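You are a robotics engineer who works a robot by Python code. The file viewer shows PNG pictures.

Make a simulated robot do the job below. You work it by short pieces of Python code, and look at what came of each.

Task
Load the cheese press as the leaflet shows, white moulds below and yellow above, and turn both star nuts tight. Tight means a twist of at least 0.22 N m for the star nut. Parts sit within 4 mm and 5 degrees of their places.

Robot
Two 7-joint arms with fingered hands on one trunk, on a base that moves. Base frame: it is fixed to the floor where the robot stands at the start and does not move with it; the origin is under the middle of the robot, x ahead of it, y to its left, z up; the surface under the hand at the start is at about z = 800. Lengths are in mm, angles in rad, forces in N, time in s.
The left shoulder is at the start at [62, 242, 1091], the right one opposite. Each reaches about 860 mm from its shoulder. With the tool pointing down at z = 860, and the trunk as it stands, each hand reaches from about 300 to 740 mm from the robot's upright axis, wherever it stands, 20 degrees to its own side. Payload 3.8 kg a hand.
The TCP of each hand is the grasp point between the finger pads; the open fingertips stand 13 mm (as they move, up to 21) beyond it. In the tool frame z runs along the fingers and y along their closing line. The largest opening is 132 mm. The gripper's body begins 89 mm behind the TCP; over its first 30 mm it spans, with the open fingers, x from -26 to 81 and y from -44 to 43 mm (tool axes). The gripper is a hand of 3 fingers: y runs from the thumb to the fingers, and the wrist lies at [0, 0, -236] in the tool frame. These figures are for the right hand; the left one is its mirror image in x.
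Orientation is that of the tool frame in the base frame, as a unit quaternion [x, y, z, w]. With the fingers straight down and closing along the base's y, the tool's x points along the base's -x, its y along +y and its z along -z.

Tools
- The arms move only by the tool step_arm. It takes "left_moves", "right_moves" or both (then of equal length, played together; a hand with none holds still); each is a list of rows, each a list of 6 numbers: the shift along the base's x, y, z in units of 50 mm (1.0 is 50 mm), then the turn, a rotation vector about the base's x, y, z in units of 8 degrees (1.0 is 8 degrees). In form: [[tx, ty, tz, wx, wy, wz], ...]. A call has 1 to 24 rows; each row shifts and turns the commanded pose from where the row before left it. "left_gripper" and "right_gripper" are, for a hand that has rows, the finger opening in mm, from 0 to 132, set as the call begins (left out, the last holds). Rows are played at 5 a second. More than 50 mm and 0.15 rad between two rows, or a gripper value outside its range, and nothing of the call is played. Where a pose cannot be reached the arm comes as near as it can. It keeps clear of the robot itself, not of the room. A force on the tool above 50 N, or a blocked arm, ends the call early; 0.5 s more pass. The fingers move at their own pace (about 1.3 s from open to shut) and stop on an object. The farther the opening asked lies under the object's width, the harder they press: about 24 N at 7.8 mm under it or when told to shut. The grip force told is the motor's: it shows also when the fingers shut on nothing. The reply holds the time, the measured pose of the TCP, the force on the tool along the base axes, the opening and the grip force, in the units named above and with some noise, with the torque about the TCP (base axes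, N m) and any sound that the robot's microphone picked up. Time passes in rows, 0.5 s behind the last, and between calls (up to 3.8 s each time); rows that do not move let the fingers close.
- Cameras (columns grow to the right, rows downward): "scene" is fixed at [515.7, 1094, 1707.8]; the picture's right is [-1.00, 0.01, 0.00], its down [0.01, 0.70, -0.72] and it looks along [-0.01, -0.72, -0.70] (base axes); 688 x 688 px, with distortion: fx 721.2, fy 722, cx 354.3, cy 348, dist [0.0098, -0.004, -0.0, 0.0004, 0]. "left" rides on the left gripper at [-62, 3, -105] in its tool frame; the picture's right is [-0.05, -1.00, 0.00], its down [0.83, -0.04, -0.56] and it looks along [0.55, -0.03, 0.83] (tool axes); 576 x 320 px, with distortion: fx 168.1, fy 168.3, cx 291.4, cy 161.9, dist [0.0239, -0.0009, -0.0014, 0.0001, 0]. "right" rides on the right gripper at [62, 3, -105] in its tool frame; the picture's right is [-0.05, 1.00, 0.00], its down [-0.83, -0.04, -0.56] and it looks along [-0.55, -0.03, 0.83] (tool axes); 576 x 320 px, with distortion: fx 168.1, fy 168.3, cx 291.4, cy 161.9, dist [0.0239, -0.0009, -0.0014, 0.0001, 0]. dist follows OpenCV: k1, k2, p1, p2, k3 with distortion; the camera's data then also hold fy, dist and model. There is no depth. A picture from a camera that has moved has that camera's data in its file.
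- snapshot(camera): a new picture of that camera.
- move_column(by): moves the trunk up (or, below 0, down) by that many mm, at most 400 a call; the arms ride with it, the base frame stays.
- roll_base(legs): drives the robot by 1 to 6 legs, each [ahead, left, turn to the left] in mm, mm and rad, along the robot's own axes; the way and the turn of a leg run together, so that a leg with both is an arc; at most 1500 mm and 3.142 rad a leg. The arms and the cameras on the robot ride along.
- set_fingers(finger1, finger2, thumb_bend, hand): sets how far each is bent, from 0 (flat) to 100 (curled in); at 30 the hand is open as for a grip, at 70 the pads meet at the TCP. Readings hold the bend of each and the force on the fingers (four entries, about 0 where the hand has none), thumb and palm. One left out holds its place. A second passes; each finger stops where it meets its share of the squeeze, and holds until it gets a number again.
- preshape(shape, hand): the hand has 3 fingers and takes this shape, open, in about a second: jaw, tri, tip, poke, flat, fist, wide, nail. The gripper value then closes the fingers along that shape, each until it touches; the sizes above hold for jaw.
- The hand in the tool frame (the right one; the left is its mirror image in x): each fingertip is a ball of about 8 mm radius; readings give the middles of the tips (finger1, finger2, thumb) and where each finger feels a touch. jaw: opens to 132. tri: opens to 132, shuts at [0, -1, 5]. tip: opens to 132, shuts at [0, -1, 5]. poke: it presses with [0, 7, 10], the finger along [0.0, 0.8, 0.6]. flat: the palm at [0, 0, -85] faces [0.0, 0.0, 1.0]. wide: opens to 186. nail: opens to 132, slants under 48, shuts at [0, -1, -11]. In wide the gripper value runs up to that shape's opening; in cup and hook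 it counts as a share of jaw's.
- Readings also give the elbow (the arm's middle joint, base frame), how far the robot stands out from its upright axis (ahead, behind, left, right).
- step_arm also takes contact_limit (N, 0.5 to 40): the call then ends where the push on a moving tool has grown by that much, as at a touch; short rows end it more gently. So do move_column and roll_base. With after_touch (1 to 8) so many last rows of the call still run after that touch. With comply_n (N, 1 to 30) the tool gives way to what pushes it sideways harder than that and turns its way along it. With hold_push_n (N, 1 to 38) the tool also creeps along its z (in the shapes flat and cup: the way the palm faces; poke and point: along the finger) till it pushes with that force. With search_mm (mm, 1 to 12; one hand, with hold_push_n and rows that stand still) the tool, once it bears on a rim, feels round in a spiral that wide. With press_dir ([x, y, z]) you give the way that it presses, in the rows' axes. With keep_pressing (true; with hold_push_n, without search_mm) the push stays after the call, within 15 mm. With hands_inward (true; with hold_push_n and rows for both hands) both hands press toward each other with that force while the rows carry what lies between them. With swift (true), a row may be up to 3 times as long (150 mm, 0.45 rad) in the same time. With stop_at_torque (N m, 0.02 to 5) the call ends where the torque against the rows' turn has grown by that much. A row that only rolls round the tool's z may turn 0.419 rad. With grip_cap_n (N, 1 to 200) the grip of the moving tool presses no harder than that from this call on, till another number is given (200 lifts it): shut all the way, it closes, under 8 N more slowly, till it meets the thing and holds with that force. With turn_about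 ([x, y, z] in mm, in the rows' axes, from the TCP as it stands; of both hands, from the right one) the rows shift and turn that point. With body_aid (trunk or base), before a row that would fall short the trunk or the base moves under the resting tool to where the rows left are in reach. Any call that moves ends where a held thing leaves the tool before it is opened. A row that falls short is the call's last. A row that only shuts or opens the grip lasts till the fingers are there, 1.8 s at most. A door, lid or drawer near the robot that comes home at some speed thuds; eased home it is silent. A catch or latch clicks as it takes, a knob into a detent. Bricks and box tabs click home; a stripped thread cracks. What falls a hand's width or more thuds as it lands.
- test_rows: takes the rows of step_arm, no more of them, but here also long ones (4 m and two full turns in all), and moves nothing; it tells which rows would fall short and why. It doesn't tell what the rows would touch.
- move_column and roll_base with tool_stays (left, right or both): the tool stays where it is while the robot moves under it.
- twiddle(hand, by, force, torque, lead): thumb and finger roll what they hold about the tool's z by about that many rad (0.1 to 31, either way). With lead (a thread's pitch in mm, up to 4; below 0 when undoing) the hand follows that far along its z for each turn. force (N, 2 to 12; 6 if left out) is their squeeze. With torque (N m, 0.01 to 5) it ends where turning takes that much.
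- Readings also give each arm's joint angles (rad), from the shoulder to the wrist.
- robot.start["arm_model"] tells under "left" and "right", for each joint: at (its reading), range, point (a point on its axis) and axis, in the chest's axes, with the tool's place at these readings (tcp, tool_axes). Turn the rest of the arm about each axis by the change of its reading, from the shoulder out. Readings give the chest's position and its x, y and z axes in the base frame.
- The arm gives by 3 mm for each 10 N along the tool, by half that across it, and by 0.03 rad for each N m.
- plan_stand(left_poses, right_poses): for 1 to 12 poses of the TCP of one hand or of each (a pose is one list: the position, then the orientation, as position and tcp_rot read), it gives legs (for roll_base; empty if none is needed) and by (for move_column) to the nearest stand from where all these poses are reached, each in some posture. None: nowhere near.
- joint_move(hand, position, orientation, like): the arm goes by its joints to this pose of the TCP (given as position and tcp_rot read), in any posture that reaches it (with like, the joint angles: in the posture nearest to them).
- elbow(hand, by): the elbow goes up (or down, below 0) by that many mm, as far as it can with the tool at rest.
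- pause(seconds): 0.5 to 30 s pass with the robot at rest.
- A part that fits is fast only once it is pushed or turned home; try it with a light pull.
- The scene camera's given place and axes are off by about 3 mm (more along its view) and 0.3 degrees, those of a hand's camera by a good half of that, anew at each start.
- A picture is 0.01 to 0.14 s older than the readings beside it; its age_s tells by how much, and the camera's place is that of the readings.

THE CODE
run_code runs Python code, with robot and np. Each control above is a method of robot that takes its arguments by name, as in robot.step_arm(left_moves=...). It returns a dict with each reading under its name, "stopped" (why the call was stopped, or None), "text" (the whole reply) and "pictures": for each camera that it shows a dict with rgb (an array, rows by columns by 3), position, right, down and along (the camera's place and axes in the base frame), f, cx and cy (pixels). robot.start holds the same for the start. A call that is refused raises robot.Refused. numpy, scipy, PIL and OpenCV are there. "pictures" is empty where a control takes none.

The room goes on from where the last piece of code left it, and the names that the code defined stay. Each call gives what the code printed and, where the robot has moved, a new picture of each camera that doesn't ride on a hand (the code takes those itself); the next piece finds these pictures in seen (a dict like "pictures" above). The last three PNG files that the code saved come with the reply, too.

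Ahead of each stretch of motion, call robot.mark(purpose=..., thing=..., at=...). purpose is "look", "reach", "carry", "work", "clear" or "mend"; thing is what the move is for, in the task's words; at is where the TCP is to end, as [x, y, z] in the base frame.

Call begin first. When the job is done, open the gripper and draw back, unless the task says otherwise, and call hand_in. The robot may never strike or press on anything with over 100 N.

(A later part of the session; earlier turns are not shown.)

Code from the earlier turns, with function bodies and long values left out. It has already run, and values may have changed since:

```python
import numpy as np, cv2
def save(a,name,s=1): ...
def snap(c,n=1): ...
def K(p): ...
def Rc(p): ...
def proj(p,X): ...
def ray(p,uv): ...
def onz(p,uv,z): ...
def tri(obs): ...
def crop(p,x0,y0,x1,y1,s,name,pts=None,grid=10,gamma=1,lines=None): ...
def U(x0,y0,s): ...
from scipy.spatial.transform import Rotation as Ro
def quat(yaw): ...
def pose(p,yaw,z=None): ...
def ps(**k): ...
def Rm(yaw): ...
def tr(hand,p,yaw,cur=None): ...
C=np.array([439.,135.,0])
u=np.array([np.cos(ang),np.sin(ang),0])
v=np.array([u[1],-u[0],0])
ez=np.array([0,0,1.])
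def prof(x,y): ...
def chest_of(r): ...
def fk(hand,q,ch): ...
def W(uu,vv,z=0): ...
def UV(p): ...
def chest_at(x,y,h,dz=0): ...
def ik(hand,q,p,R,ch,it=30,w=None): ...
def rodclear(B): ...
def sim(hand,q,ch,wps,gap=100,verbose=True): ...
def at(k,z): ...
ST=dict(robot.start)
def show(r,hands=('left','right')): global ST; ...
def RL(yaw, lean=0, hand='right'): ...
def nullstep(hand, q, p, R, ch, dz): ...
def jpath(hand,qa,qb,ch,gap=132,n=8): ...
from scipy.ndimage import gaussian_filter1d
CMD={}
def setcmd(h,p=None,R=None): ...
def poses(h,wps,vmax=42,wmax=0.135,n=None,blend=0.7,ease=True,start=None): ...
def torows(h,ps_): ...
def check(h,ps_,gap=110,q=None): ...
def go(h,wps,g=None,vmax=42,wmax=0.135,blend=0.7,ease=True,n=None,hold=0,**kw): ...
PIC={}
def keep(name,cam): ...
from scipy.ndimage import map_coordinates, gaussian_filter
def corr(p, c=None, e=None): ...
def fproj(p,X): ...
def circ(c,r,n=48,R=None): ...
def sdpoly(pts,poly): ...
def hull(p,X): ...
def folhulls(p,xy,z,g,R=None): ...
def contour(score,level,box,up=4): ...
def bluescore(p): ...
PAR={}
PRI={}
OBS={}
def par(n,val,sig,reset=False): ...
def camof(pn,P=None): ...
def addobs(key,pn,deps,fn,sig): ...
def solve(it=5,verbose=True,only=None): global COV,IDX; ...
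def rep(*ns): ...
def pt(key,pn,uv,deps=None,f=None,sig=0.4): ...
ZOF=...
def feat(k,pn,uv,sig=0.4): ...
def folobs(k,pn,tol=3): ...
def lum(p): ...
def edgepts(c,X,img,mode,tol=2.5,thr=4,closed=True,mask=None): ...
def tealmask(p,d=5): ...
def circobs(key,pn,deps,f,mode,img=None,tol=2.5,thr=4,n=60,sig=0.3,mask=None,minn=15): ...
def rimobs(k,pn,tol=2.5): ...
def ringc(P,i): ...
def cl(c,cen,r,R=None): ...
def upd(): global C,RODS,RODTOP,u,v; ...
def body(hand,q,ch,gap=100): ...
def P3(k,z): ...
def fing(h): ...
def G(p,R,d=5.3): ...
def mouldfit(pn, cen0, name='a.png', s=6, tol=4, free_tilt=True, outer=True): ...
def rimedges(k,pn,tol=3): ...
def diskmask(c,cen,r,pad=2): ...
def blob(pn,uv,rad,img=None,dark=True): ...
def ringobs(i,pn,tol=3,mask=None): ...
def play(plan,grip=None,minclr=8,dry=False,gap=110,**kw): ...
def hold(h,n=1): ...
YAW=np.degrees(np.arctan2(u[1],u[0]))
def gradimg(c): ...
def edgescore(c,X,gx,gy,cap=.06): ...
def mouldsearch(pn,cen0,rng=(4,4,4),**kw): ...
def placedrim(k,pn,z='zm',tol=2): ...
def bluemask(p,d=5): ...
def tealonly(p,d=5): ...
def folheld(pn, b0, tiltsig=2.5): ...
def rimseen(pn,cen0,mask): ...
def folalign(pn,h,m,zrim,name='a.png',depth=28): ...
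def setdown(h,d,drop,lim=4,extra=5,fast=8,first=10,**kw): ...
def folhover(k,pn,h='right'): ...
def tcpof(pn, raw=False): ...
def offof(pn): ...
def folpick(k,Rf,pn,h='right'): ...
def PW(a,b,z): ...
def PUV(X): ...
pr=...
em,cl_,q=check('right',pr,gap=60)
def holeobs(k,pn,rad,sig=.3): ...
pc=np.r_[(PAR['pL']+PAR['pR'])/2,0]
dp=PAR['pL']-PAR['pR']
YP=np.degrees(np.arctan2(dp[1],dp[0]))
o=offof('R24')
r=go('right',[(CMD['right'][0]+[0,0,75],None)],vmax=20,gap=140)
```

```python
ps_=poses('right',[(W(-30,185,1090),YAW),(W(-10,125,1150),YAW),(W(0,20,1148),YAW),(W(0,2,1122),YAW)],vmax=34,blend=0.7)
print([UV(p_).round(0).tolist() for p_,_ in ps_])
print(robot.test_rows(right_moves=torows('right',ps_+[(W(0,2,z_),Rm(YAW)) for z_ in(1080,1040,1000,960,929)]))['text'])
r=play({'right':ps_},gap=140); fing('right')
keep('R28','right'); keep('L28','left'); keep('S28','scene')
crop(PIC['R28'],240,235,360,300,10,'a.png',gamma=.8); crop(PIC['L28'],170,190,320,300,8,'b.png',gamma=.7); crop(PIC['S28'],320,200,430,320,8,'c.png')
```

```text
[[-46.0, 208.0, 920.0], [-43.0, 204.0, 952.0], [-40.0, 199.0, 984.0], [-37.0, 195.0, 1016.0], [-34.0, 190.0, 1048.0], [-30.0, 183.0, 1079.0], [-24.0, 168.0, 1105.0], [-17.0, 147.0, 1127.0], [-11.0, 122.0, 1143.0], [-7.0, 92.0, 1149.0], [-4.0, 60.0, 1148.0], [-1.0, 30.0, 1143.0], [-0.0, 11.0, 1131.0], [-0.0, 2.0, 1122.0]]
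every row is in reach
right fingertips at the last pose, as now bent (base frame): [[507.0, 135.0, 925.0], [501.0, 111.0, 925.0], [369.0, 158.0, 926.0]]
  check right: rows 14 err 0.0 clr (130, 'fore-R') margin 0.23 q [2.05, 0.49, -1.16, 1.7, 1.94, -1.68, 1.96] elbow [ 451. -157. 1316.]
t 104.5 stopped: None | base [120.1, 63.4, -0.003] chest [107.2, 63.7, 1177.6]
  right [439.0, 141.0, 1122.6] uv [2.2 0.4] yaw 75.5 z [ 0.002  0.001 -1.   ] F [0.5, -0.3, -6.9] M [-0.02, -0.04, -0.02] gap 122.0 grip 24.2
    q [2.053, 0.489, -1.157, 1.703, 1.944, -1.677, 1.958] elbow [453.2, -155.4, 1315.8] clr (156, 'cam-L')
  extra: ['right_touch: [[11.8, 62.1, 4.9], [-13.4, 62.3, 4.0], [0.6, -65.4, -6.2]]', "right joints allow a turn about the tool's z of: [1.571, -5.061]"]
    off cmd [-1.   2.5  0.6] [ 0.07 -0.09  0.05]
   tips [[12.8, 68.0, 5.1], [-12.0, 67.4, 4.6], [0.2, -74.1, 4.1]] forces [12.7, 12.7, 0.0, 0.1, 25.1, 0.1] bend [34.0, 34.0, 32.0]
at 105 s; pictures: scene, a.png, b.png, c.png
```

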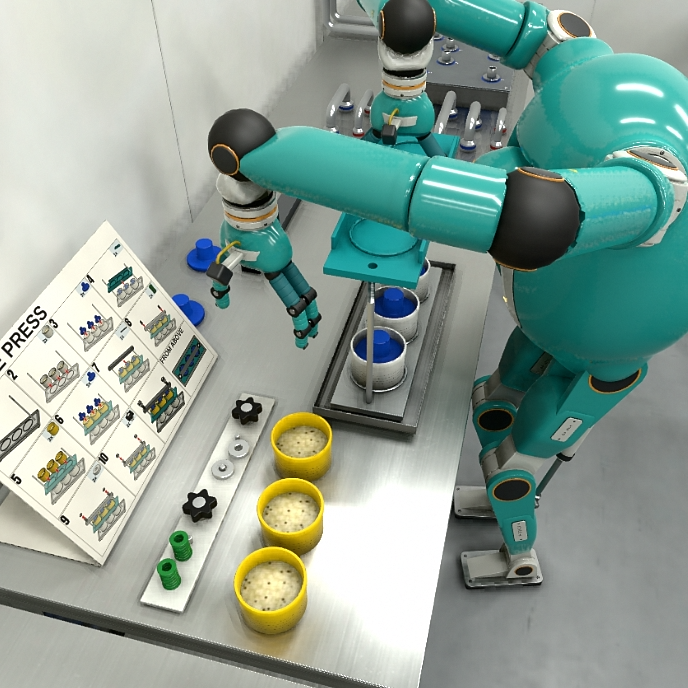

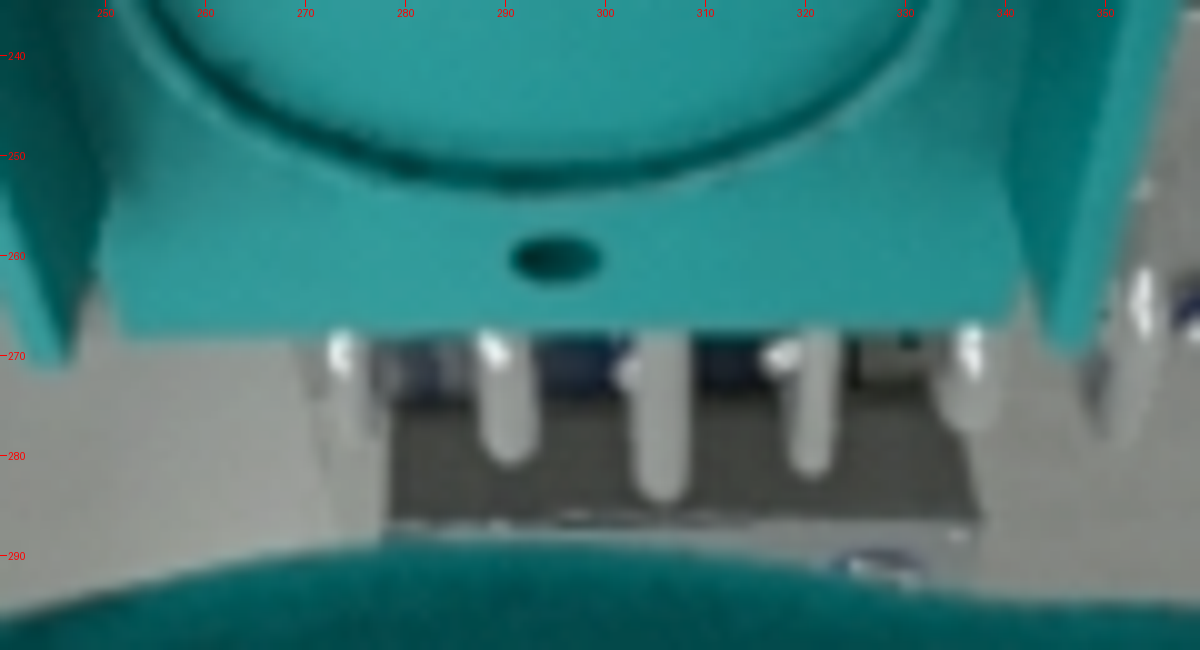

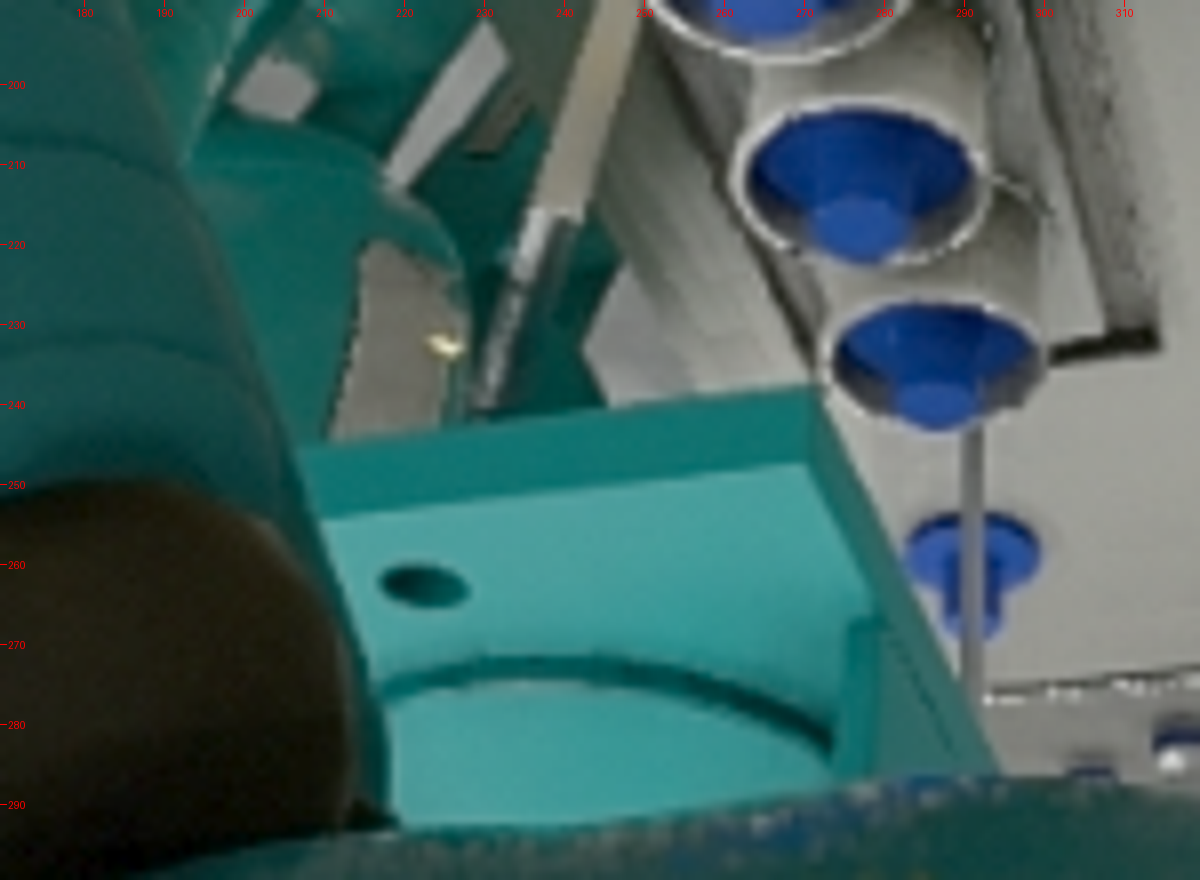

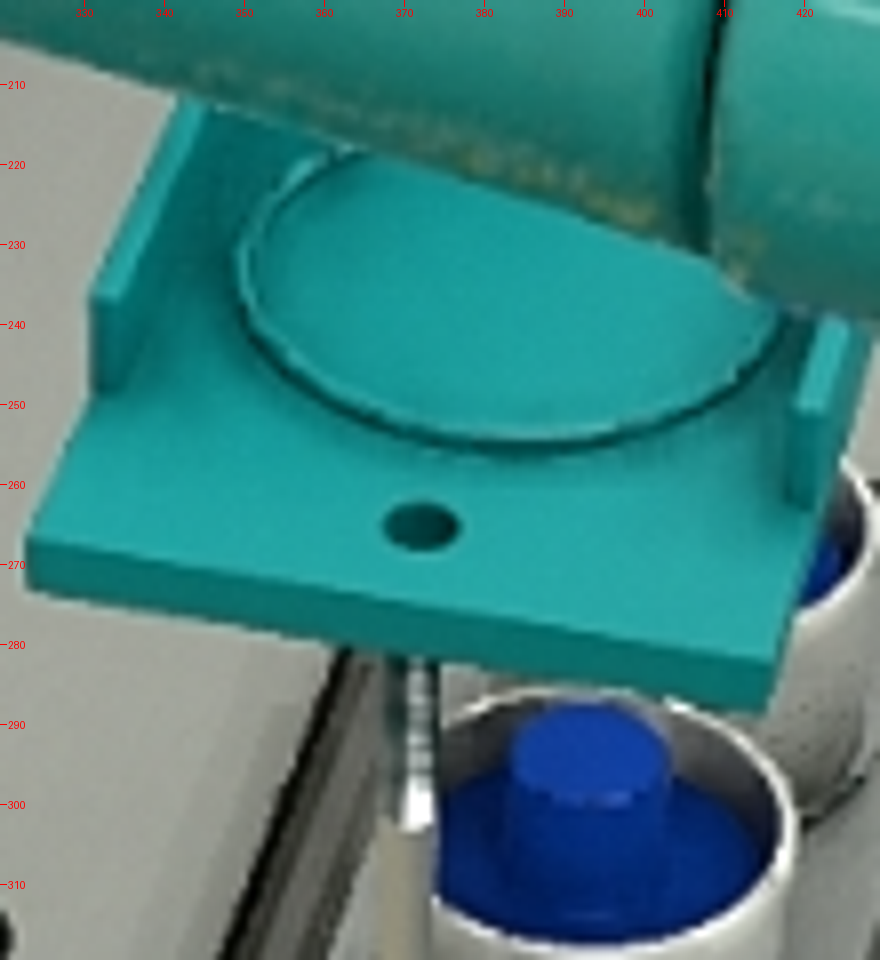

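```python
def lineres(c,q,A,B):
    # distance (px) of picture points from the picture of the line AB
    X=np.linspace(A,B,25); uv=fproj(c,X); a=uv[:-1]; d=uv[1:]-a; L=(d*d).sum(1); w=q[:,None]-a[None]; t=np.clip((w*d).sum(2)/L,0,1)
    i=np.linalg.norm(w-t[...,None]*d,axis=2).argmin(1); k=np.arange(len(q))
    return (d[i,0]*w[k,i,1]-d[i,1]*w[k,i,0])/np.sqrt(L[i])
def rodobs(rod,pn,z0,z1,tol=2.0,n=24,useteal=False):
    c=camof(pn); X=np.c_[np.tile(PAR[rod],(n,1)),np.linspace(z0,z1,n)]; uv=fproj(c,X); t=np.gradient(uv,axis=0); t/=np.linalg.norm(t,axis=1)[:,None]; nn=np.c_[t[:,1],-t[:,0]]
    a=np.log(c['rgb'].astype(float)+15); out=[]
    for x_,p_,n_,t_ in zip(X,uv,nn,t):
        if not(6<p_[0]<a.shape[1]-7 and 6<p_[1]<a.shape[0]-7): continue
        rr=x_-c['position']; side=np.cross(rr,ez); side/=np.linalg.norm(side); hw=abs((fproj(c,x_+5*side)[0]-p_)@n_)
        s=np.arange(-tol,tol+.01,.1)
        def gr(off):
            g2=0
            for k in range(3):
                f=lambda o:np.mean([map_coordinates(a[...,k],(p_[None]+(s+o)[:,None]*n_[None]+j*t_).T[::-1],order=1) for j in(-1,0,1)],0)
                g2=g2+(f(off+.6)-f(off-.6))**2
            return gaussian_filter1d(np.sqrt(g2/3),3)
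        l_,r_=gr(-hw),gr(hw); val=np.sqrt(l_*r_); i=val.argmax()
        if val[i]>.05 and 0<i<len(s)-1: out.append(p_+s[i]*n_)
    q=np.array(out)
    if len(q)<6: print('few',rod,pn); return q
    addobs(rod+'line',pn,[rod],lambda c,P:lineres(c,q,np.r_[P[rod],z0-10],np.r_[P[rod],z1+10]),.35)
    print(rod,pn,len(q),'off',np.median(lineres(c,q,X[0],X[-1])).round(2),'sd',lineres(c,q,X[0],X[-1]).std().round(2)); return q
def copye(new,old): PAR['e_'+new]=PAR['e_'+old].copy(); PRI['e_'+new]=PRI['e_'+old]
copye('L28','L15')
rodobs('rodL','L28',900,1040); rodobs('rodR','L28',900,1030); rodobs('rodL','L15',900,1040); rodobs('rodR','L15',900,1000); rodobs('rodL','S0',840,1040); rodobs('rodR','S0',840,1040)
rodobs('rodL','R10',935,985); rodobs('rodR','R13',935,985); rodobs('rodR','R16',915,1020); rodobs('rodL','R22',915,1020); rodobs('rodR','L0',850,1030); rodobs('rodR','L2',850,1030); rodobs('rodL','R2',850,1030); rodobs('rodR','R2',850,1030);rodobs('rodL','L2',850,1030)
pt('rodL_top','L15',(228.7,248.1),['rodL','zrod'],lambda P:np.r_[P['rodL'],P['zrod']],.3); OBS.pop(('rodL_top','R0'),None)
for tol in(2,1.2):
    for k in('m1','m2','m3'): placedrim(k,'L28',tol=tol)
    for k in('y1','y2'): rimobs(k,'L28',tol)
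    folobs('fA','L28',tol)
    solve(3)
upd(); rep('rodL','rodR','zrod','e_L28','c_left','c_right','c_scene'); print(np.linalg.norm(PAR['rodL']-PAR['rodR']))
save(PIC['R28']['rgb'],'r.png',2)
```

```text
rodL L28 24 off -0.3 sd 0.13
rodR L28 18 off 0.1 sd 0.73
rodL L15 24 off -0.4 sd 0.14
rodR L15 22 off -0.1 sd 0.36
rodL S0 22 off -0.15 sd 0.19
rodR S0 24 off 0.1 sd 0.25
rodL R10 22 off 0.3 sd 0.37
rodR R13 17 off -0.6 sd 0.42
rodR R16 21 off 0.6 sd 0.3
rodL R22 24 off 0.15 sd 0.73
rodR L0 23 off 0.2 sd 0.26
rodR L2 24 off 0.3 sd 0.16
rodL R2 24 off 0.2 sd 0.11
rodR R2 22 off 0.1 sd 0.46
rodL L2 24 off 0.1 sd 0.11
median res 0.16 worst [(('tray_c1', 'R0'), np.float64(1.05)), (('base_c2', 'L2'), np.float64(1.02)), (('rodR_top', 'L2'), np.float64(0.83)), (('plate_c', 'R0'), np.float64(0.71)), (('rodR_base', 'L0'), np.float64(0.66)), (('base_c2', 'R2'), np.float64(0.64)), (('tray_c1', 'L2'), np.float64(0.63)), (('base_c2', 'S0'), np.float64(0.63))]
median res 0.16 worst [(('tray_c1', 'R0'), np.float64(1.05)), (('base_c2', 'L2'), np.float64(1.03)), (('rodR_top', 'L2'), np.float64(0.83)), (('plate_c', 'R0'), np.float64(0.71)), (('rodR_base', 'L0'), np.float64(0.67)), (('tray_c1', 'L2'), np.float64(0.63)), (('base_c2', 'R2'), np.float64(0.63)), (('base_c2', 'S0'), np.float64(0.63))]
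rodL [483.1 312.7] +- [0.3 0.4]
rodR [393.1 -34.9] +- [0.3 0.4]
zrod [1087.] +- [0.9]
e_L28 [ 0.1  0.2 -0.   0.6  1.7 -1.5] +- [0.5 0.5 0.4 1.  1.1 0.9]
c_left [-1.4  0.   1.6 -1.   3.4 -2. ] +- [0.4 0.5 0.7 0.8 0.9 0.8]
c_right [ 0.9  1.4 -0.8 -0.   3.4  0.2] +- [0.3 0.6 0.6 0.9 0.8 0.8]
c_scene [ 2.4  1.2  6.2 -0.2  1.4 -2.5] +- [0.8 1.  1.1 0.6 0.6 0.6]
359.07828028609583
at 105 s; pictures: r.png
```

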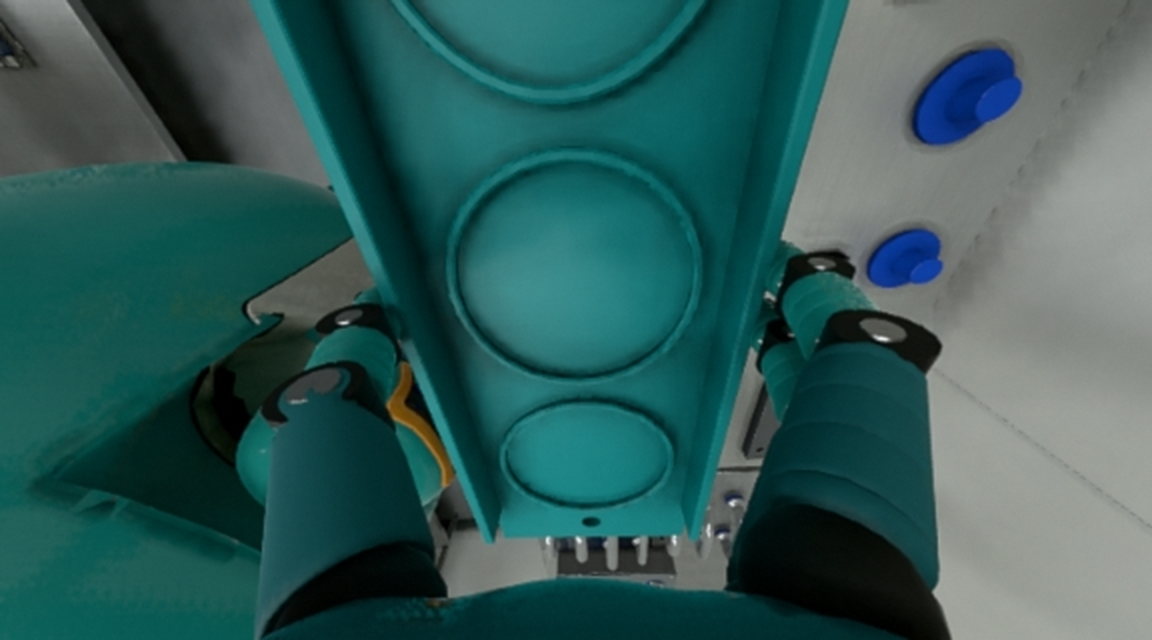

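```python
U0,V0,C0=u.copy(),v.copy(),C.copy(); B0=np.c_[U0,-V0,ez]   # body axes: x along the row, y toward the robot
def bodyX(pp,X):
    X=np.atleast_2d(np.array(X,float))*[1,-1,1]
    return C0+pp[0]*U0+pp[1]*V0+pp[2]*ez+X@(B0@Ro.from_rotvec(pp[3:]/1000).as_matrix()).T
par('pg',[199.5,64,20.5,10,4.5,47.4],[1,.7,1,1,1,.5])
def bpt(key,pn,uv,pp,f,deps=('pg',),sig=.4): pt(key,pn,uv,[pp,*deps],lambda P:bodyX(P[pp],f(P))[0],sig)
def bhole(key,pn,pp,s_,rad):
    c=camof(pn); X=bodyX(PAR[pp],[180*s_,0,0])[0]; uv=blob(pn,fproj(c,X)[0],rad); uv=blob(pn,uv,rad)
    uv=uv-(fproj(c,circ(X,6.2)).mean(0)-fproj(c,X)[0]); print(key,pn,uv.round(2)); bpt(key,pn,uv,pp,lambda P:[180*s_,0,0],(),.22)
def bline(key,pn,pp,fa,fb,img=None,mode='abs',tol=2.5,deps=('pg',),thr=4,n=30,mask=None):
    c=camof(pn); X=np.linspace(bodyX(PAR[pp],fa(PAR))[0],bodyX(PAR[pp],fb(PAR))[0],n); q=edgepts(c,X,lum(c) if img is None else img,mode,tol,thr,closed=False,mask=mask)
    if len(q)<6: print('few',key,pn); return q
    def fn(c,P):
        A=bodyX(P[pp],fa(P))[0];B=bodyX(P[pp],fb(P))[0]; return lineres(c,q,A-.1*(B-A),B+.1*(B-A))
    addobs(key,pn,[pp,*deps],fn,.35); return q
def bring(key,pn,pp,i,tol=3,mask=None):
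    c=camof(pn); f=lambda P:bodyX(P[pp],circ([110*i,0,P['pg'][4]],P['pg'][5],72))
    dist=np.linalg.norm(f(PAR).mean(0)-c['position']); q=edgepts(c,f(PAR),lum(c),('ridge',max(1.1,2.2*c['f']/dist)),tol,2,mask=mask)
    if len(q)>12: addobs(key,pn,[pp,'pg'],lambda c,P:sdpoly(q,fproj(c,f(P))),.6)
    return q
def tealsc(c): a=c['rgb'].astype(float); return (a[...,1]-a[...,0])/(a.sum(2)+30)*300
def report(pp):
    for s_,rod in((1,'rodL'),(-1,'rodR')):
        X=bodyX(PAR[pp],[180*s_,0,0])[0]; d=X-P3(rod,0); print(rod,'hole off u,v',(d@u).round(2),(d@v).round(2),'top z',X[2].round(1))
    rep(pp)
par('pp',[2,-1,1108,0,0,0],[4,4,3,20,20,10])
ra_=U(240,235,10); lb_=U(170,190,8); sc_=U(320,200,8)
bhole('ppR','R28','pp',-1,7.5); bhole('ppL','L28','pp',1,8.5); bhole('ppL','S28','pp',1,7)
cor=lambda a,b,z:(lambda P:[a*P['pg'][0],b*P['pg'][1],{0:0,1:P['pg'][2],-1:-P['pg'][3]}[z]])
bpt('c1','L28',lb_(808,462),'pp',cor(1,1,0)); bpt('c2','L28',lb_(818,385),'pp',cor(1,1,-1))
bpt('c1','S28',sc_(25,535),'pp',cor(1,1,0)); bpt('c2','S28',sc_(28,590),'pp',cor(1,1,-1)); bpt('c3','S28',sc_(774,662),'pp',cor(1,-1,0)); bpt('c4','S28',sc_(767,714),'pp',cor(1,-1,-1))
solve(3,verbose=False)
for tol in(4,1.5):
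    Q=[]
    for k in('fE','fF'): folobs(k,'R28',tol)
    c=camof('R28')
    Q.append(bline('e1','R28','pp',lambda P:[65,P['pg'][1],P['pg'][2]],lambda P:[25,P['pg'][1],P['pg'][2]],tealsc(c),tol=tol))
    Q.append(bline('e2','R28','pp',lambda P:[65,-P['pg'][1],P['pg'][2]],lambda P:[35,-P['pg'][1],P['pg'][2]],tealsc(c),tol=tol))
    Q.append(bline('e3','R28','pp',lambda P:[-70,-P['pg'][1],P['pg'][2]],lambda P:[-150,-P['pg'][1],P['pg'][2]],tealsc(c),tol=tol))
    Q.append(bline('e4','R28','pp',lambda P:[-70,P['pg'][1],P['pg'][2]],lambda P:[-150,P['pg'][1],P['pg'][2]],tealsc(c),tol=tol))
    Q.append(bline('e5','R28','pp',lambda P:[-P['pg'][0],-55,0],lambda P:[-P['pg'][0],55,0],tealsc(c),tol=tol))
    for i in(-1,0,1): Q.append(bring('r%d'%i,'R28','pp',i,tol))
    ql=bline('e6','L28','pp',lambda P:[195,P['pg'][1],-P['pg'][3]],lambda P:[70,P['pg'][1],-P['pg'][3]],tealsc(camof('L28')),tol=tol)
    solve(3)
upd(); report('pp'); rep('pg','e_R28')
c=camof('R28'); crop(c,110,0,480,290,3,'a.png',pts=np.vstack(Q),lines=[fproj(c,bodyX(PAR['pp'],circ([110*i,0,PAR['pg'][4]],PAR['pg'][5]))) for i in(-1,0)])
```

```text
ppR R28 [294.86 255.59]
ppL L28 [222.46 262.85]
ppL S28 [372.29 265.39]
few e2 R28
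few e5 R28
median res 0.17 worst [(('e3', 'R28'), np.float64(1.86)), (('e4', 'R28'), np.float64(1.52)), (('r-1', 'R28'), np.float64(1.27)), (('tray_c1', 'R0'), np.float64(1.06)), (('base_c2', 'L2'), np.float64(1.03)), (('rodR_top', 'L2'), np.float64(0.84)), (('r0', 'R28'), np.float64(0.75)), (('plate_c', 'R0'), np.float64(0.72))]
few e3 R28
few e5 R28
median res 0.17 worst [(('e3', 'R28'), np.float64(2.41)), (('r-1', 'R28'), np.float64(1.09)), (('tray_c1', 'R0'), np.float64(1.06)), (('base_c2', 'L2'), np.float64(1.03)), (('rodR_top', 'L2'), np.float64(0.84)), (('e4', 'R28'), np.float64(0.83)), (('plate_c', 'R0'), np.float64(0.72)), (('c2', 'L28'), np.float64(0.72))]
rodL hole off u,v 1.02 -1.49 top z 1104.4
rodR hole off u,v 0.03 -1.53 top z 1103.5
pp [ 5.0000e-01 -1.6000e+00  1.1039e+03 -1.4500e+01 -2.7000e+00 -0.0000e+00] +- [0.4 0.3 0.8 3.9 1.8 1.5]
pg [200.3  64.2  23.5  10.4   6.2  47.4] +- [0.4 0.2 0.5 0.4 0.6 0.1]
e_R28 [ 0.4  0.2 -0.6 -1.3 -0.4  0.6] +- [0.4 0.5 0.5 1.2 0.9 1.1]
at 105 s; pictures: a.png
```

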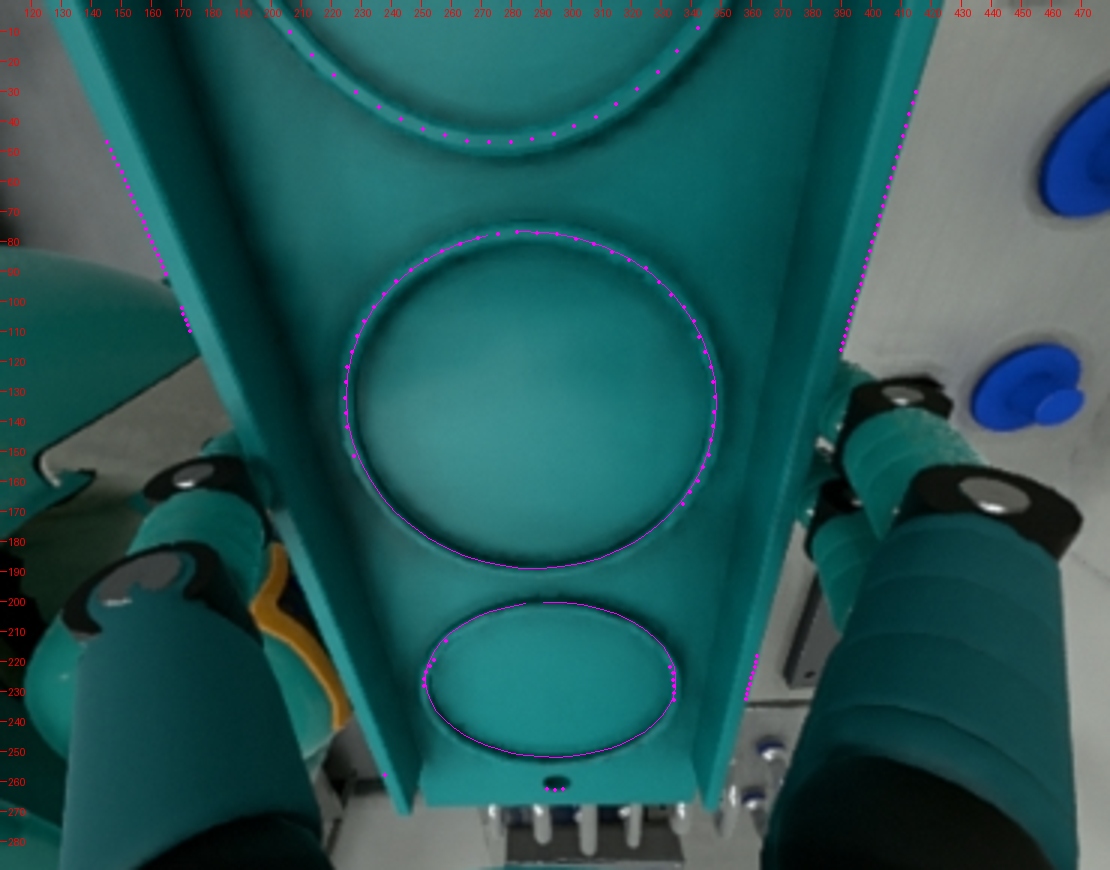

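```python
uv=blob('R28',ra_(555,259),5.2); print(uv)
bpt('ppR','R28',np.array([uv[0],ra_(555,259)[1]]),'pp',lambda P:[-180,0,0],(),.22)
for k in('e1','e2','e3','e4','e5','r-1','r0','r1'): OBS.pop((k,'R28'),None)
PAR['pg']=PRI['pg'][0].copy(); PAR['pp'][3:]=0; PAR['pp'][2]=1107
bpt('c5','R28',ra_(125,338),'pp',cor(-1,-1,0),sig=.6)
solve(4,verbose=False); report('pp')
for tol in(5,3,1.5):
    Q=[]; c=camof('R28')
    Q.append(bline('e1','R28','pp',lambda P:[75,P['pg'][1],P['pg'][2]],lambda P:[25,P['pg'][1],P['pg'][2]],tealsc(c),tol=tol))
    Q.append(bline('e2','R28','pp',lambda P:[75,-P['pg'][1],P['pg'][2]],lambda P:[45,-P['pg'][1],P['pg'][2]],tealsc(c),tol=tol))
    Q.append(bline('e3','R28','pp',lambda P:[-110,-P['pg'][1],P['pg'][2]],lambda P:[-150,-P['pg'][1],P['pg'][2]],tealsc(c),tol=tol))
    Q.append(bline('e4','R28','pp',lambda P:[-70,P['pg'][1],P['pg'][2]],lambda P:[-150,P['pg'][1],P['pg'][2]],tealsc(c),tol=tol))
    Q.append(bline('e5','R28','pp',lambda P:[-P['pg'][0],-55,0],lambda P:[-P['pg'][0],55,0],tealsc(c),tol=min(tol,3)))
    for i in(-1,0,1): Q.append(bring('r%d'%i,'R28','pp',i,min(tol,3)))
    ql=bline('e6','L28','pp',lambda P:[195,P['pg'][1],-P['pg'][3]],lambda P:[70,P['pg'][1],-P['pg'][3]],tealsc(camof('L28')),tol=tol)
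    solve(3)
upd(); report('pp'); rep('pg','e_R28')
for key,(d_,fn,sg) in OBS.items():
    if 'pp' in d_: r_=fn(PAR); print(key,(r_.round(2) if len(r_)<4 else (np.median(r_).round(2),np.median(abs(r_)).round(2))))
c=camof('R28'); crop(c,110,0,480,290,3,'a.png',pts=np.vstack(Q),lines=[fproj(c,bodyX(PAR['pp'],circ([110*i,0,PAR['pg'][4]],PAR['pg'][5]))) for i in(-1,0)]+[fproj(c,bodyX(PAR['pp'],circ([-180,0,0],6.2)))])
```

```text
[295.03635153 260.45548557]
rodL hole off u,v 1.41 -1.31 top z 1104.6
rodR hole off u,v 0.52 -1.96 top z 1109.0
pp [ 1.0000e+00 -1.6000e+00  1.1068e+03 -1.1200e+01  1.2200e+01 -1.6000e+00] +- [0.6 0.4 0.9 4.3 2.2 1.9]
median res 0.16 worst [(('tray_c1', 'R0'), np.float64(1.06)), (('base_c2', 'L2'), np.float64(1.03)), (('rodR_top', 'L2'), np.float64(0.84)), (('c5', 'R28'), np.float64(0.77)), (('plate_c', 'R0'), np.float64(0.72)), (('rodR_base', 'L0'), np.float64(0.66)), (('base_c2', 'R2'), np.float64(0.64)), (('tray_c1', 'L2'), np.float64(0.64))]
median res 0.17 worst [(('tray_c1', 'R0'), np.float64(1.06)), (('base_c2', 'L2'), np.float64(1.03)), (('c5', 'R28'), np.float64(0.84)), (('rodR_top', 'L2'), np.float64(0.84)), (('plate_c', 'R0'), np.float64(0.72)), (('rodR_base', 'L0'), np.float64(0.66)), (('base_c2', 'R2'), np.float64(0.64)), (('tray_c1', 'L2'), np.float64(0.64))]
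median res 0.17 worst [(('tray_c1', 'R0'), np.float64(1.06)), (('base_c2', 'L2'), np.float64(1.03)), (('rodR_top', 'L2'), np.float64(0.84)), (('c5', 'R28'), np.float64(0.83)), (('plate_c', 'R0'), np.float64(0.72)), (('rodR_base', 'L0'), np.float64(0.66)), (('base_c2', 'R2'), np.float64(0.64)), (('tray_c1', 'L2'), np.float64(0.64))]
rodL hole off u,v 0.97 -1.39 top z 1104.2
rodR hole off u,v -0.07 -2.32 top z 1109.0
pp [ 4.0000e-01 -1.9000e+00  1.1066e+03 -1.2100e+01  1.3200e+01 -2.5000e+00] +- [0.4 0.3 0.8 3.  1.4 1.3]
pg [199.7  64.   21.7  10.9   5.5  47.3] +- [0.4 0.2 0.4 0.4 0.4 0.1]
e_R28 [ 0.2  0.2 -0.5 -1.4 -0.1  0.5] +- [0.4 0.4 0.5 1.1 0.9 1.1]
('ppR', 'R28') [-0.18  0.01]
('ppL', 'L28') [ 0.05 -0.11]
('ppL', 'S28') [ 0.06 -0.04]
('c1', 'L28') [-0.35  0.17]
('c2', 'L28') [-0.41  0.28]
('c1', 'S28') [0.15 0.1 ]
('c2', 'S28') [-0.06 -0.48]
('c3', 'S28') [-0.06  0.1 ]
('c4', 'S28') [ 0.23 -0.08]
('e6', 'L28') (np.float64(0.2), np.float64(0.2))
('c5', 'R28') [-0.83  0.17]
('e1', 'R28') (np.float64(0.0), np.float64(0.1))
('e2', 'R28') (np.float64(-0.01), np.float64(0.05))
('e3', 'R28') (np.float64(0.22), np.float64(0.38))
('e4', 'R28') (np.float64(-0.01), np.float64(0.09))
('e5', 'R28') (np.float64(-0.13), np.float64(0.19))
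('r-1', 'R28') (np.float64(-0.35), np.float64(0.4))
('r0', 'R28') (np.float64(0.08), np.float64(0.31))
('r1', 'R28') (np.float64(0.2), np.float64(0.26))
at 105 s; pictures: a.png
```

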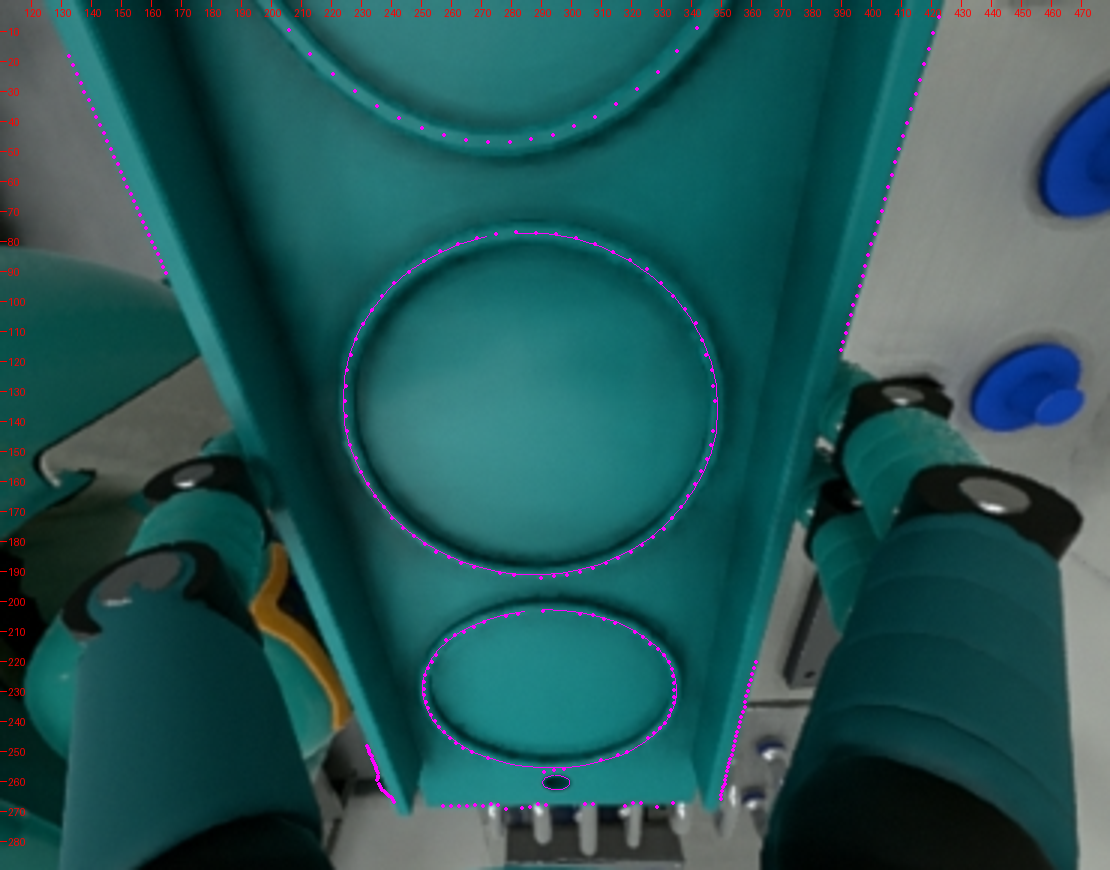

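```python
def correct(h,pp,ztarget,gain=1.0):
    p,R=CMD[h]; X=bodyX(PAR[pp],[0,0,0])[0]
    Rb=B0@Ro.from_rotvec(PAR[pp][3:]/1000).as_matrix(); Rt=np.c_[u,-v,ez]; dR=Ro.from_matrix(Rt@Rb.T); dR=Ro.from_rotvec(dR.as_rotvec()*gain)
    Xt=np.r_[X[:2]+gain*(C[:2]-X[:2]),ztarget]
    return Xt+dR.apply(p-X),dR*R
p,R=correct('right','pp',1101.5)
go('right',[(p,R)],n=3,gap=140)
def platefit(pp,Rn,Ln,Sn,init):
    par(pp,init,[4,4,3,20,20,10]); copye(Ln,'L28')
    rodobs('rodL',Ln,900,1040)
    for k in('y1','y2'): rimobs(k,Ln,1.5)
    for k in('m1','m2','m3'): placedrim(k,Ln,tol=1.5)
    uv=blob(Rn,(295,260.4),5.2); print(uv); bpt('ppR',Rn,uv,pp,lambda P:[-180,0,0],(),.22)
    bhole('ppL',Ln,pp,1,8.5); bhole('ppL',Sn,pp,1,7)
    solve(2,verbose=False)
    for tol in(3,1.5):
        c=camof(Rn)
        for k in('fE','fF'): folobs(k,Rn,tol)
        bline('e1',Rn,pp,lambda P:[75,P['pg'][1],P['pg'][2]],lambda P:[25,P['pg'][1],P['pg'][2]],tealsc(c),tol=tol)
        bline('e2',Rn,pp,lambda P:[75,-P['pg'][1],P['pg'][2]],lambda P:[45,-P['pg'][1],P['pg'][2]],tealsc(c),tol=tol)
        bline('e4',Rn,pp,lambda P:[-70,P['pg'][1],P['pg'][2]],lambda P:[-150,P['pg'][1],P['pg'][2]],tealsc(c),tol=tol)
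        bline('e5',Rn,pp,lambda P:[-P['pg'][0],-55,0],lambda P:[-P['pg'][0],55,0],tealsc(c),tol=tol)
        for i in(-1,0,1): bring('r%d'%i,Rn,pp,i,tol)
        bline('e6',Ln,pp,lambda P:[195,P['pg'][1],-P['pg'][3]],lambda P:[70,P['pg'][1],-P['pg'][3]],tealsc(camof(Ln)),tol=tol)
        solve(2,verbose=False)
    upd(); report(pp)
    print([(key,np.median(abs(fn(PAR))).round(2)) for key,(d_,fn,sg) in OBS.items() if pp in d_])
keep('R29','right'); keep('L29','left'); keep('S29','scene')
platefit('pp2','R29','L29','S29',[0,0,1101.5,0,0,0])
c=camof('L29'); crop(c,170,190,320,300,8,'b.png',gamma=.7,lines=[cl(c,P3('rodL',1101.5),5),cl(c,P3('rodL',1087),5)])
```

```text
check right: rows 3 err 0.0 clr (155, 'cam-L') margin 0.33 q [2.03, 0.5, -1.16, 1.72, 1.94, -1.66, 1.95] elbow [ 453. -162. 1311.]
t 105.4 stopped: None | base [120.1, 63.4, -0.003] chest [107.1, 63.6, 1177.6]
  right [441.5, 139.0, 1118.5] uv [0.9 3.3] yaw 75.5 z [-0.012  0.019 -1.   ] F [0.6, 0.1, -5.9] M [-0.02, -0.03, 0.02] gap 122.0 grip 24.4
    q [2.032, 0.501, -1.154, 1.716, 1.939, -1.662, 1.953] elbow [455.8, -162.9, 1312.4] clr (155, 'cam-L')
  extra: ['right_touch: [[12.6, 62.1, 4.7], [-11.6, 61.9, 4.5], [0.9, -65.9, -6.1]]', "right joints allow a turn about the tool's z of: [1.745, -4.887]"]
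    off cmd [-0.3  1.7  1.7] [ 0.16  0.2  -0.09]
rodL L29 24 off -0.05 sd 0.12
[295.18827728 261.57578129]
ppL L29 [224.98 259.8 ]
ppL S29 [371.42 267.08]
rodL hole off u,v -0.01 0.0 top z 1100.5
rodR hole off u,v -1.17 -0.11 top z 1103.5
pp2 [-6.000e-01 -1.000e-01  1.102e+03  3.000e-01  8.300e+00 -2.000e-01] +- [0.4 0.3 0.8 4.  1.5 1.4]
[(('ppR', 'R29'), np.float64(0.06)), (('ppL', 'L29'), np.float64(0.03)), (('ppL', 'S29'), np.float64(0.09)), (('e1', 'R29'), np.float64(0.1)), (('e2', 'R29'), np.float64(0.09)), (('e4', 'R29'), np.float64(0.15)), (('e5', 'R29'), np.float64(0.15)), (('r-1', 'R29'), np.float64(0.27)), (('r0', 'R29'), np.float64(0.37)), (('r1', 'R29'), np.float64(0.16)), (('e6', 'L29'), np.float64(0.17))]
at 105 s; pictures: scene, b.png
```

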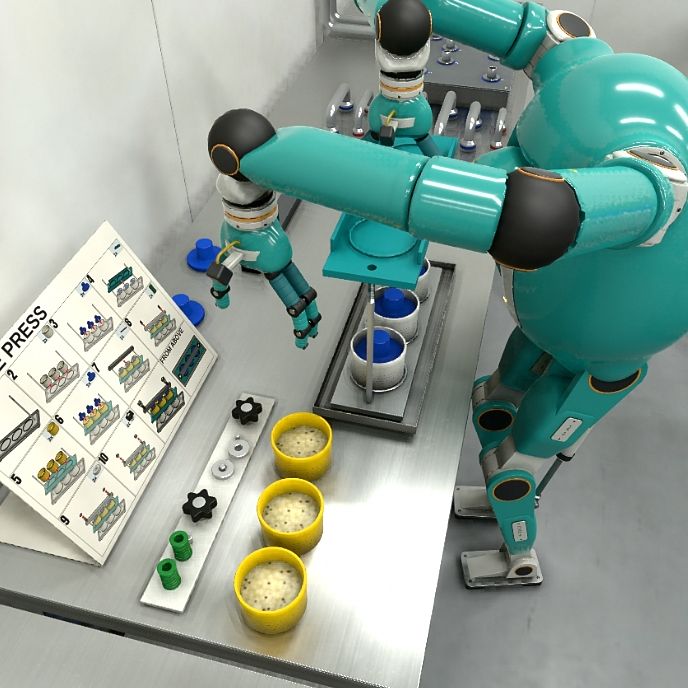

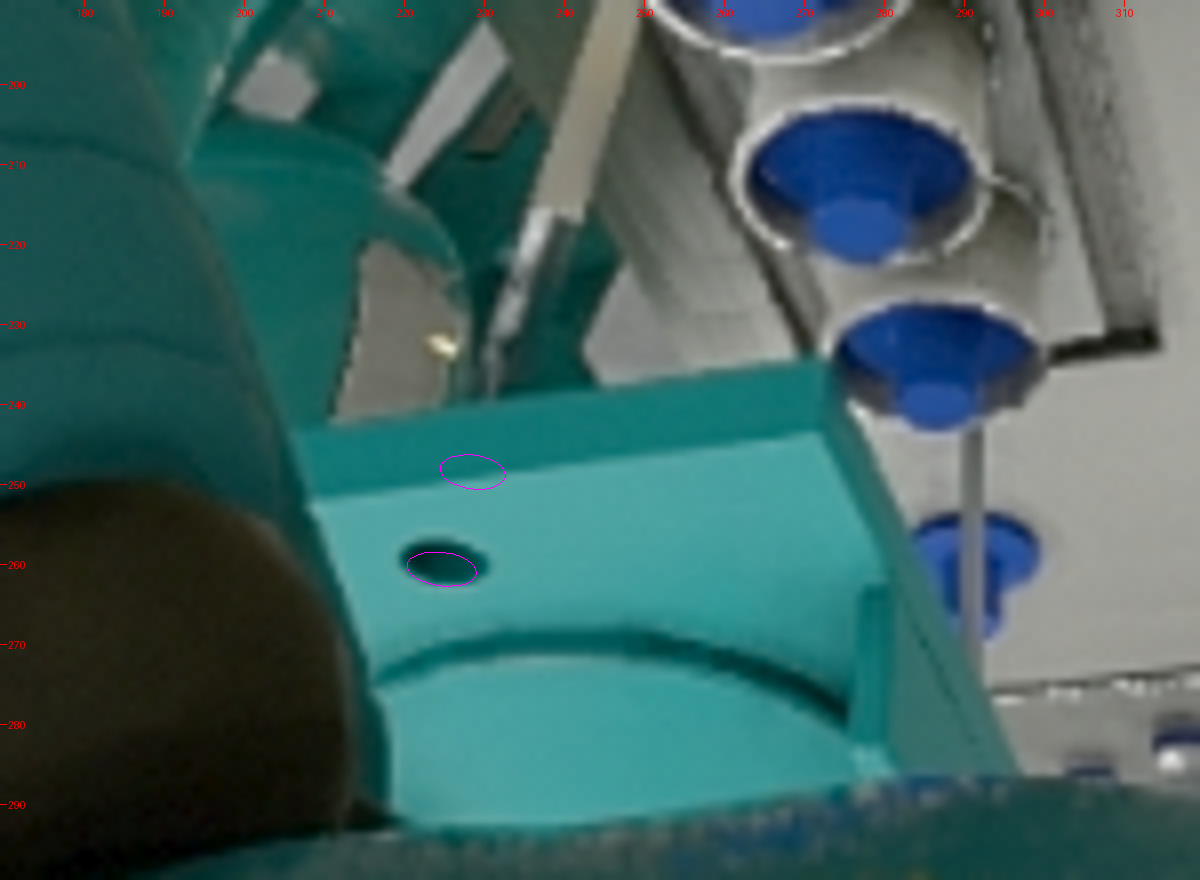

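```python
p,R=CMD['right']; p=p+0.4*u; R=Ro.from_rotvec(0.005*v)*R
r=go('right',[(p-[0,0,2],R),(p-[0,0,28],R)],vmax=4,blend=0,gap=140,contact_limit=2.5); fing('right')
keep('R30','right'); keep('L30','left')
crop(PIC['R30'],240,235,360,300,8,'a.png',gamma=.8); crop(PIC['L30'],170,170,320,280,6,'b.png',gamma=.7)
```

```text
check right: rows 9 err 0.0 clr (134, 'cam-L') margin 0.35 q [1.99, 0.5, -1.19, 1.76, 1.89, -1.62, 1.97] elbow [ 458. -164. 1296.]
t 107.5 stopped: None | base [120.1, 63.4, -0.003] chest [107.2, 63.6, 1177.6]
  right [442.4, 139.6, 1089.0] uv [1.8 4.1] yaw 75.5 z [-0.009  0.018 -1.   ] F [1.3, 0.0, -5.8] M [0.03, -0.01, -0.01] gap 121.9 grip 23.8
    q [1.988, 0.492, -1.185, 1.752, 1.892, -1.621, 1.967] elbow [456.4, -162.9, 1297.2] clr (134, 'cam-L')
  extra: ['right_touch: [[12.0, 62.0, 4.8], [-11.9, 61.7, 4.2], [0.4, -67.0, -6.7]]', "right joints allow a turn about the tool's z of: [1.745, -4.887]"]
    off cmd [0.5 1.9 0.2] [-0.14  0.11 -0.09]
   tips [[12.8, 68.0, 5.1], [-12.0, 67.4, 4.6], [0.2, -74.1, 4.1]] forces [12.5, 13.0, 0.0, 0.0, 24.8, 0.0] bend [35.0, 34.0, 32.0]
at 108 s; pictures: scene, a.png, b.png
```

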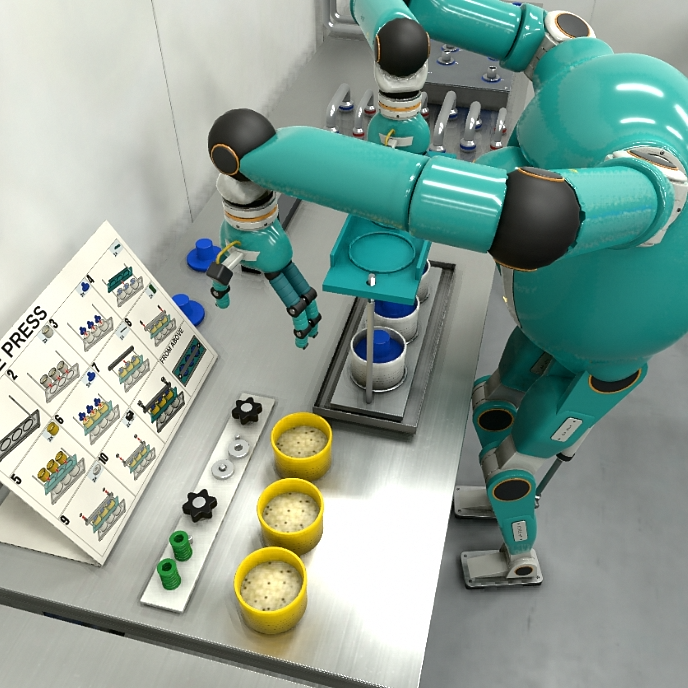

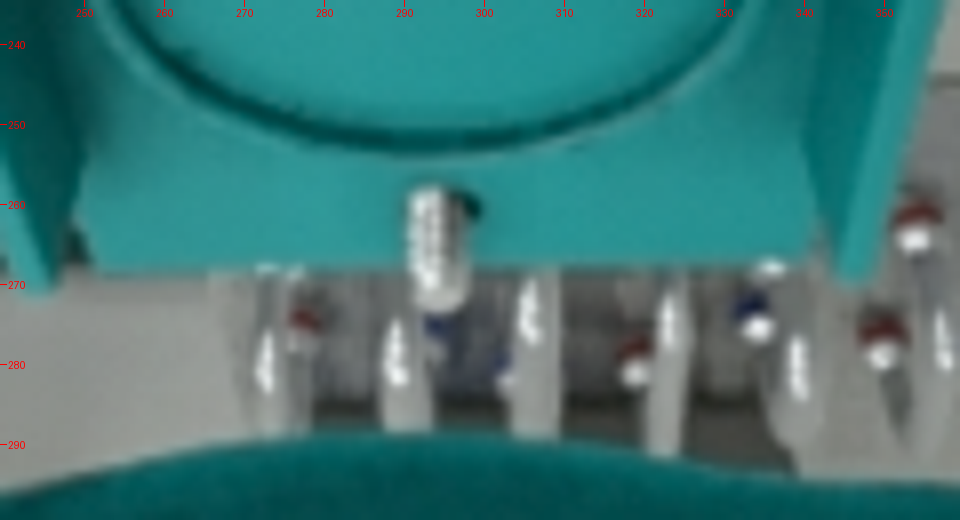

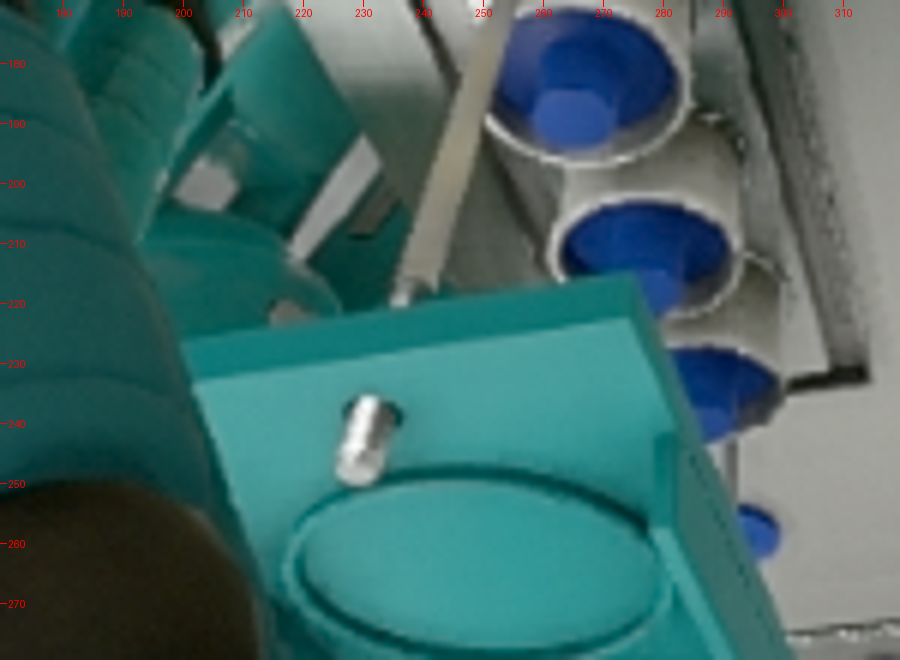

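```python
p,R=CMD['right']; p=p-0.7*v
r=go('right',[(np.r_[p[:2],1075],R),(np.r_[p[:2],925],R)],vmax=10,blend=0,gap=140,contact_limit=5); fing('right')
keep('R31','right'); keep('L31','left')
save(PIC['R31']['rgb'],'r.png',2); save(PIC['L31']['rgb'],'l.png',2)
```

```text
check right: rows 18 err 0.0 clr (68, 'fore-R') margin 0.40 q [1.75, 0.41, -1.42, 1.84, 1.58, -1.4, 2.03] elbow [ 474. -161. 1205.]
t 114.5 stopped: stopped in row 18 (right hand): the force on the tool changed by as much as was asked; the commanded pose now lies on the row's line, as far along as the tool got | base [120.1, 63.4, -0.003] chest [106.3, 63.6, 1178.3]
  right [440.2, 139.0, 936.3] uv [0.7 2.1] yaw 75.5 z [-0.011  0.017 -1.   ] F [0.5, -0.4, -5.8] M [-0.04, -0.06, -0.02] gap 122.3 grip 24.7
    q [1.763, 0.414, -1.405, 1.831, 1.604, -1.414, 2.025] elbow [471.6, -161.3, 1212.9] clr (74, 'fore-R')
  extra: ['right_touch: [[12.8, 61.7, 4.6], [-11.7, 60.8, 4.3], [-0.4, -67.2, -6.3]]', "right joints allow a turn about the tool's z of: [1.047, -4.887]", "stopped in row 18 (right hand): the force on the tool changed by as much as was asked; the commanded pose now lies on the row's line, as far along as the tool got"]
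    off cmd [-1.   1.1  0. ] [-0.21  0.2  -0.09]
   tips [[11.5, 66.1, 5.0], [-11.5, 65.1, 6.1], [0.3, -75.3, 3.3]] forces [12.1, 12.3, 0.1, 0.1, 23.6, 0.0] bend [35.0, 35.0, 32.0]
at 115 s; pictures: scene, r.png, l.png
```

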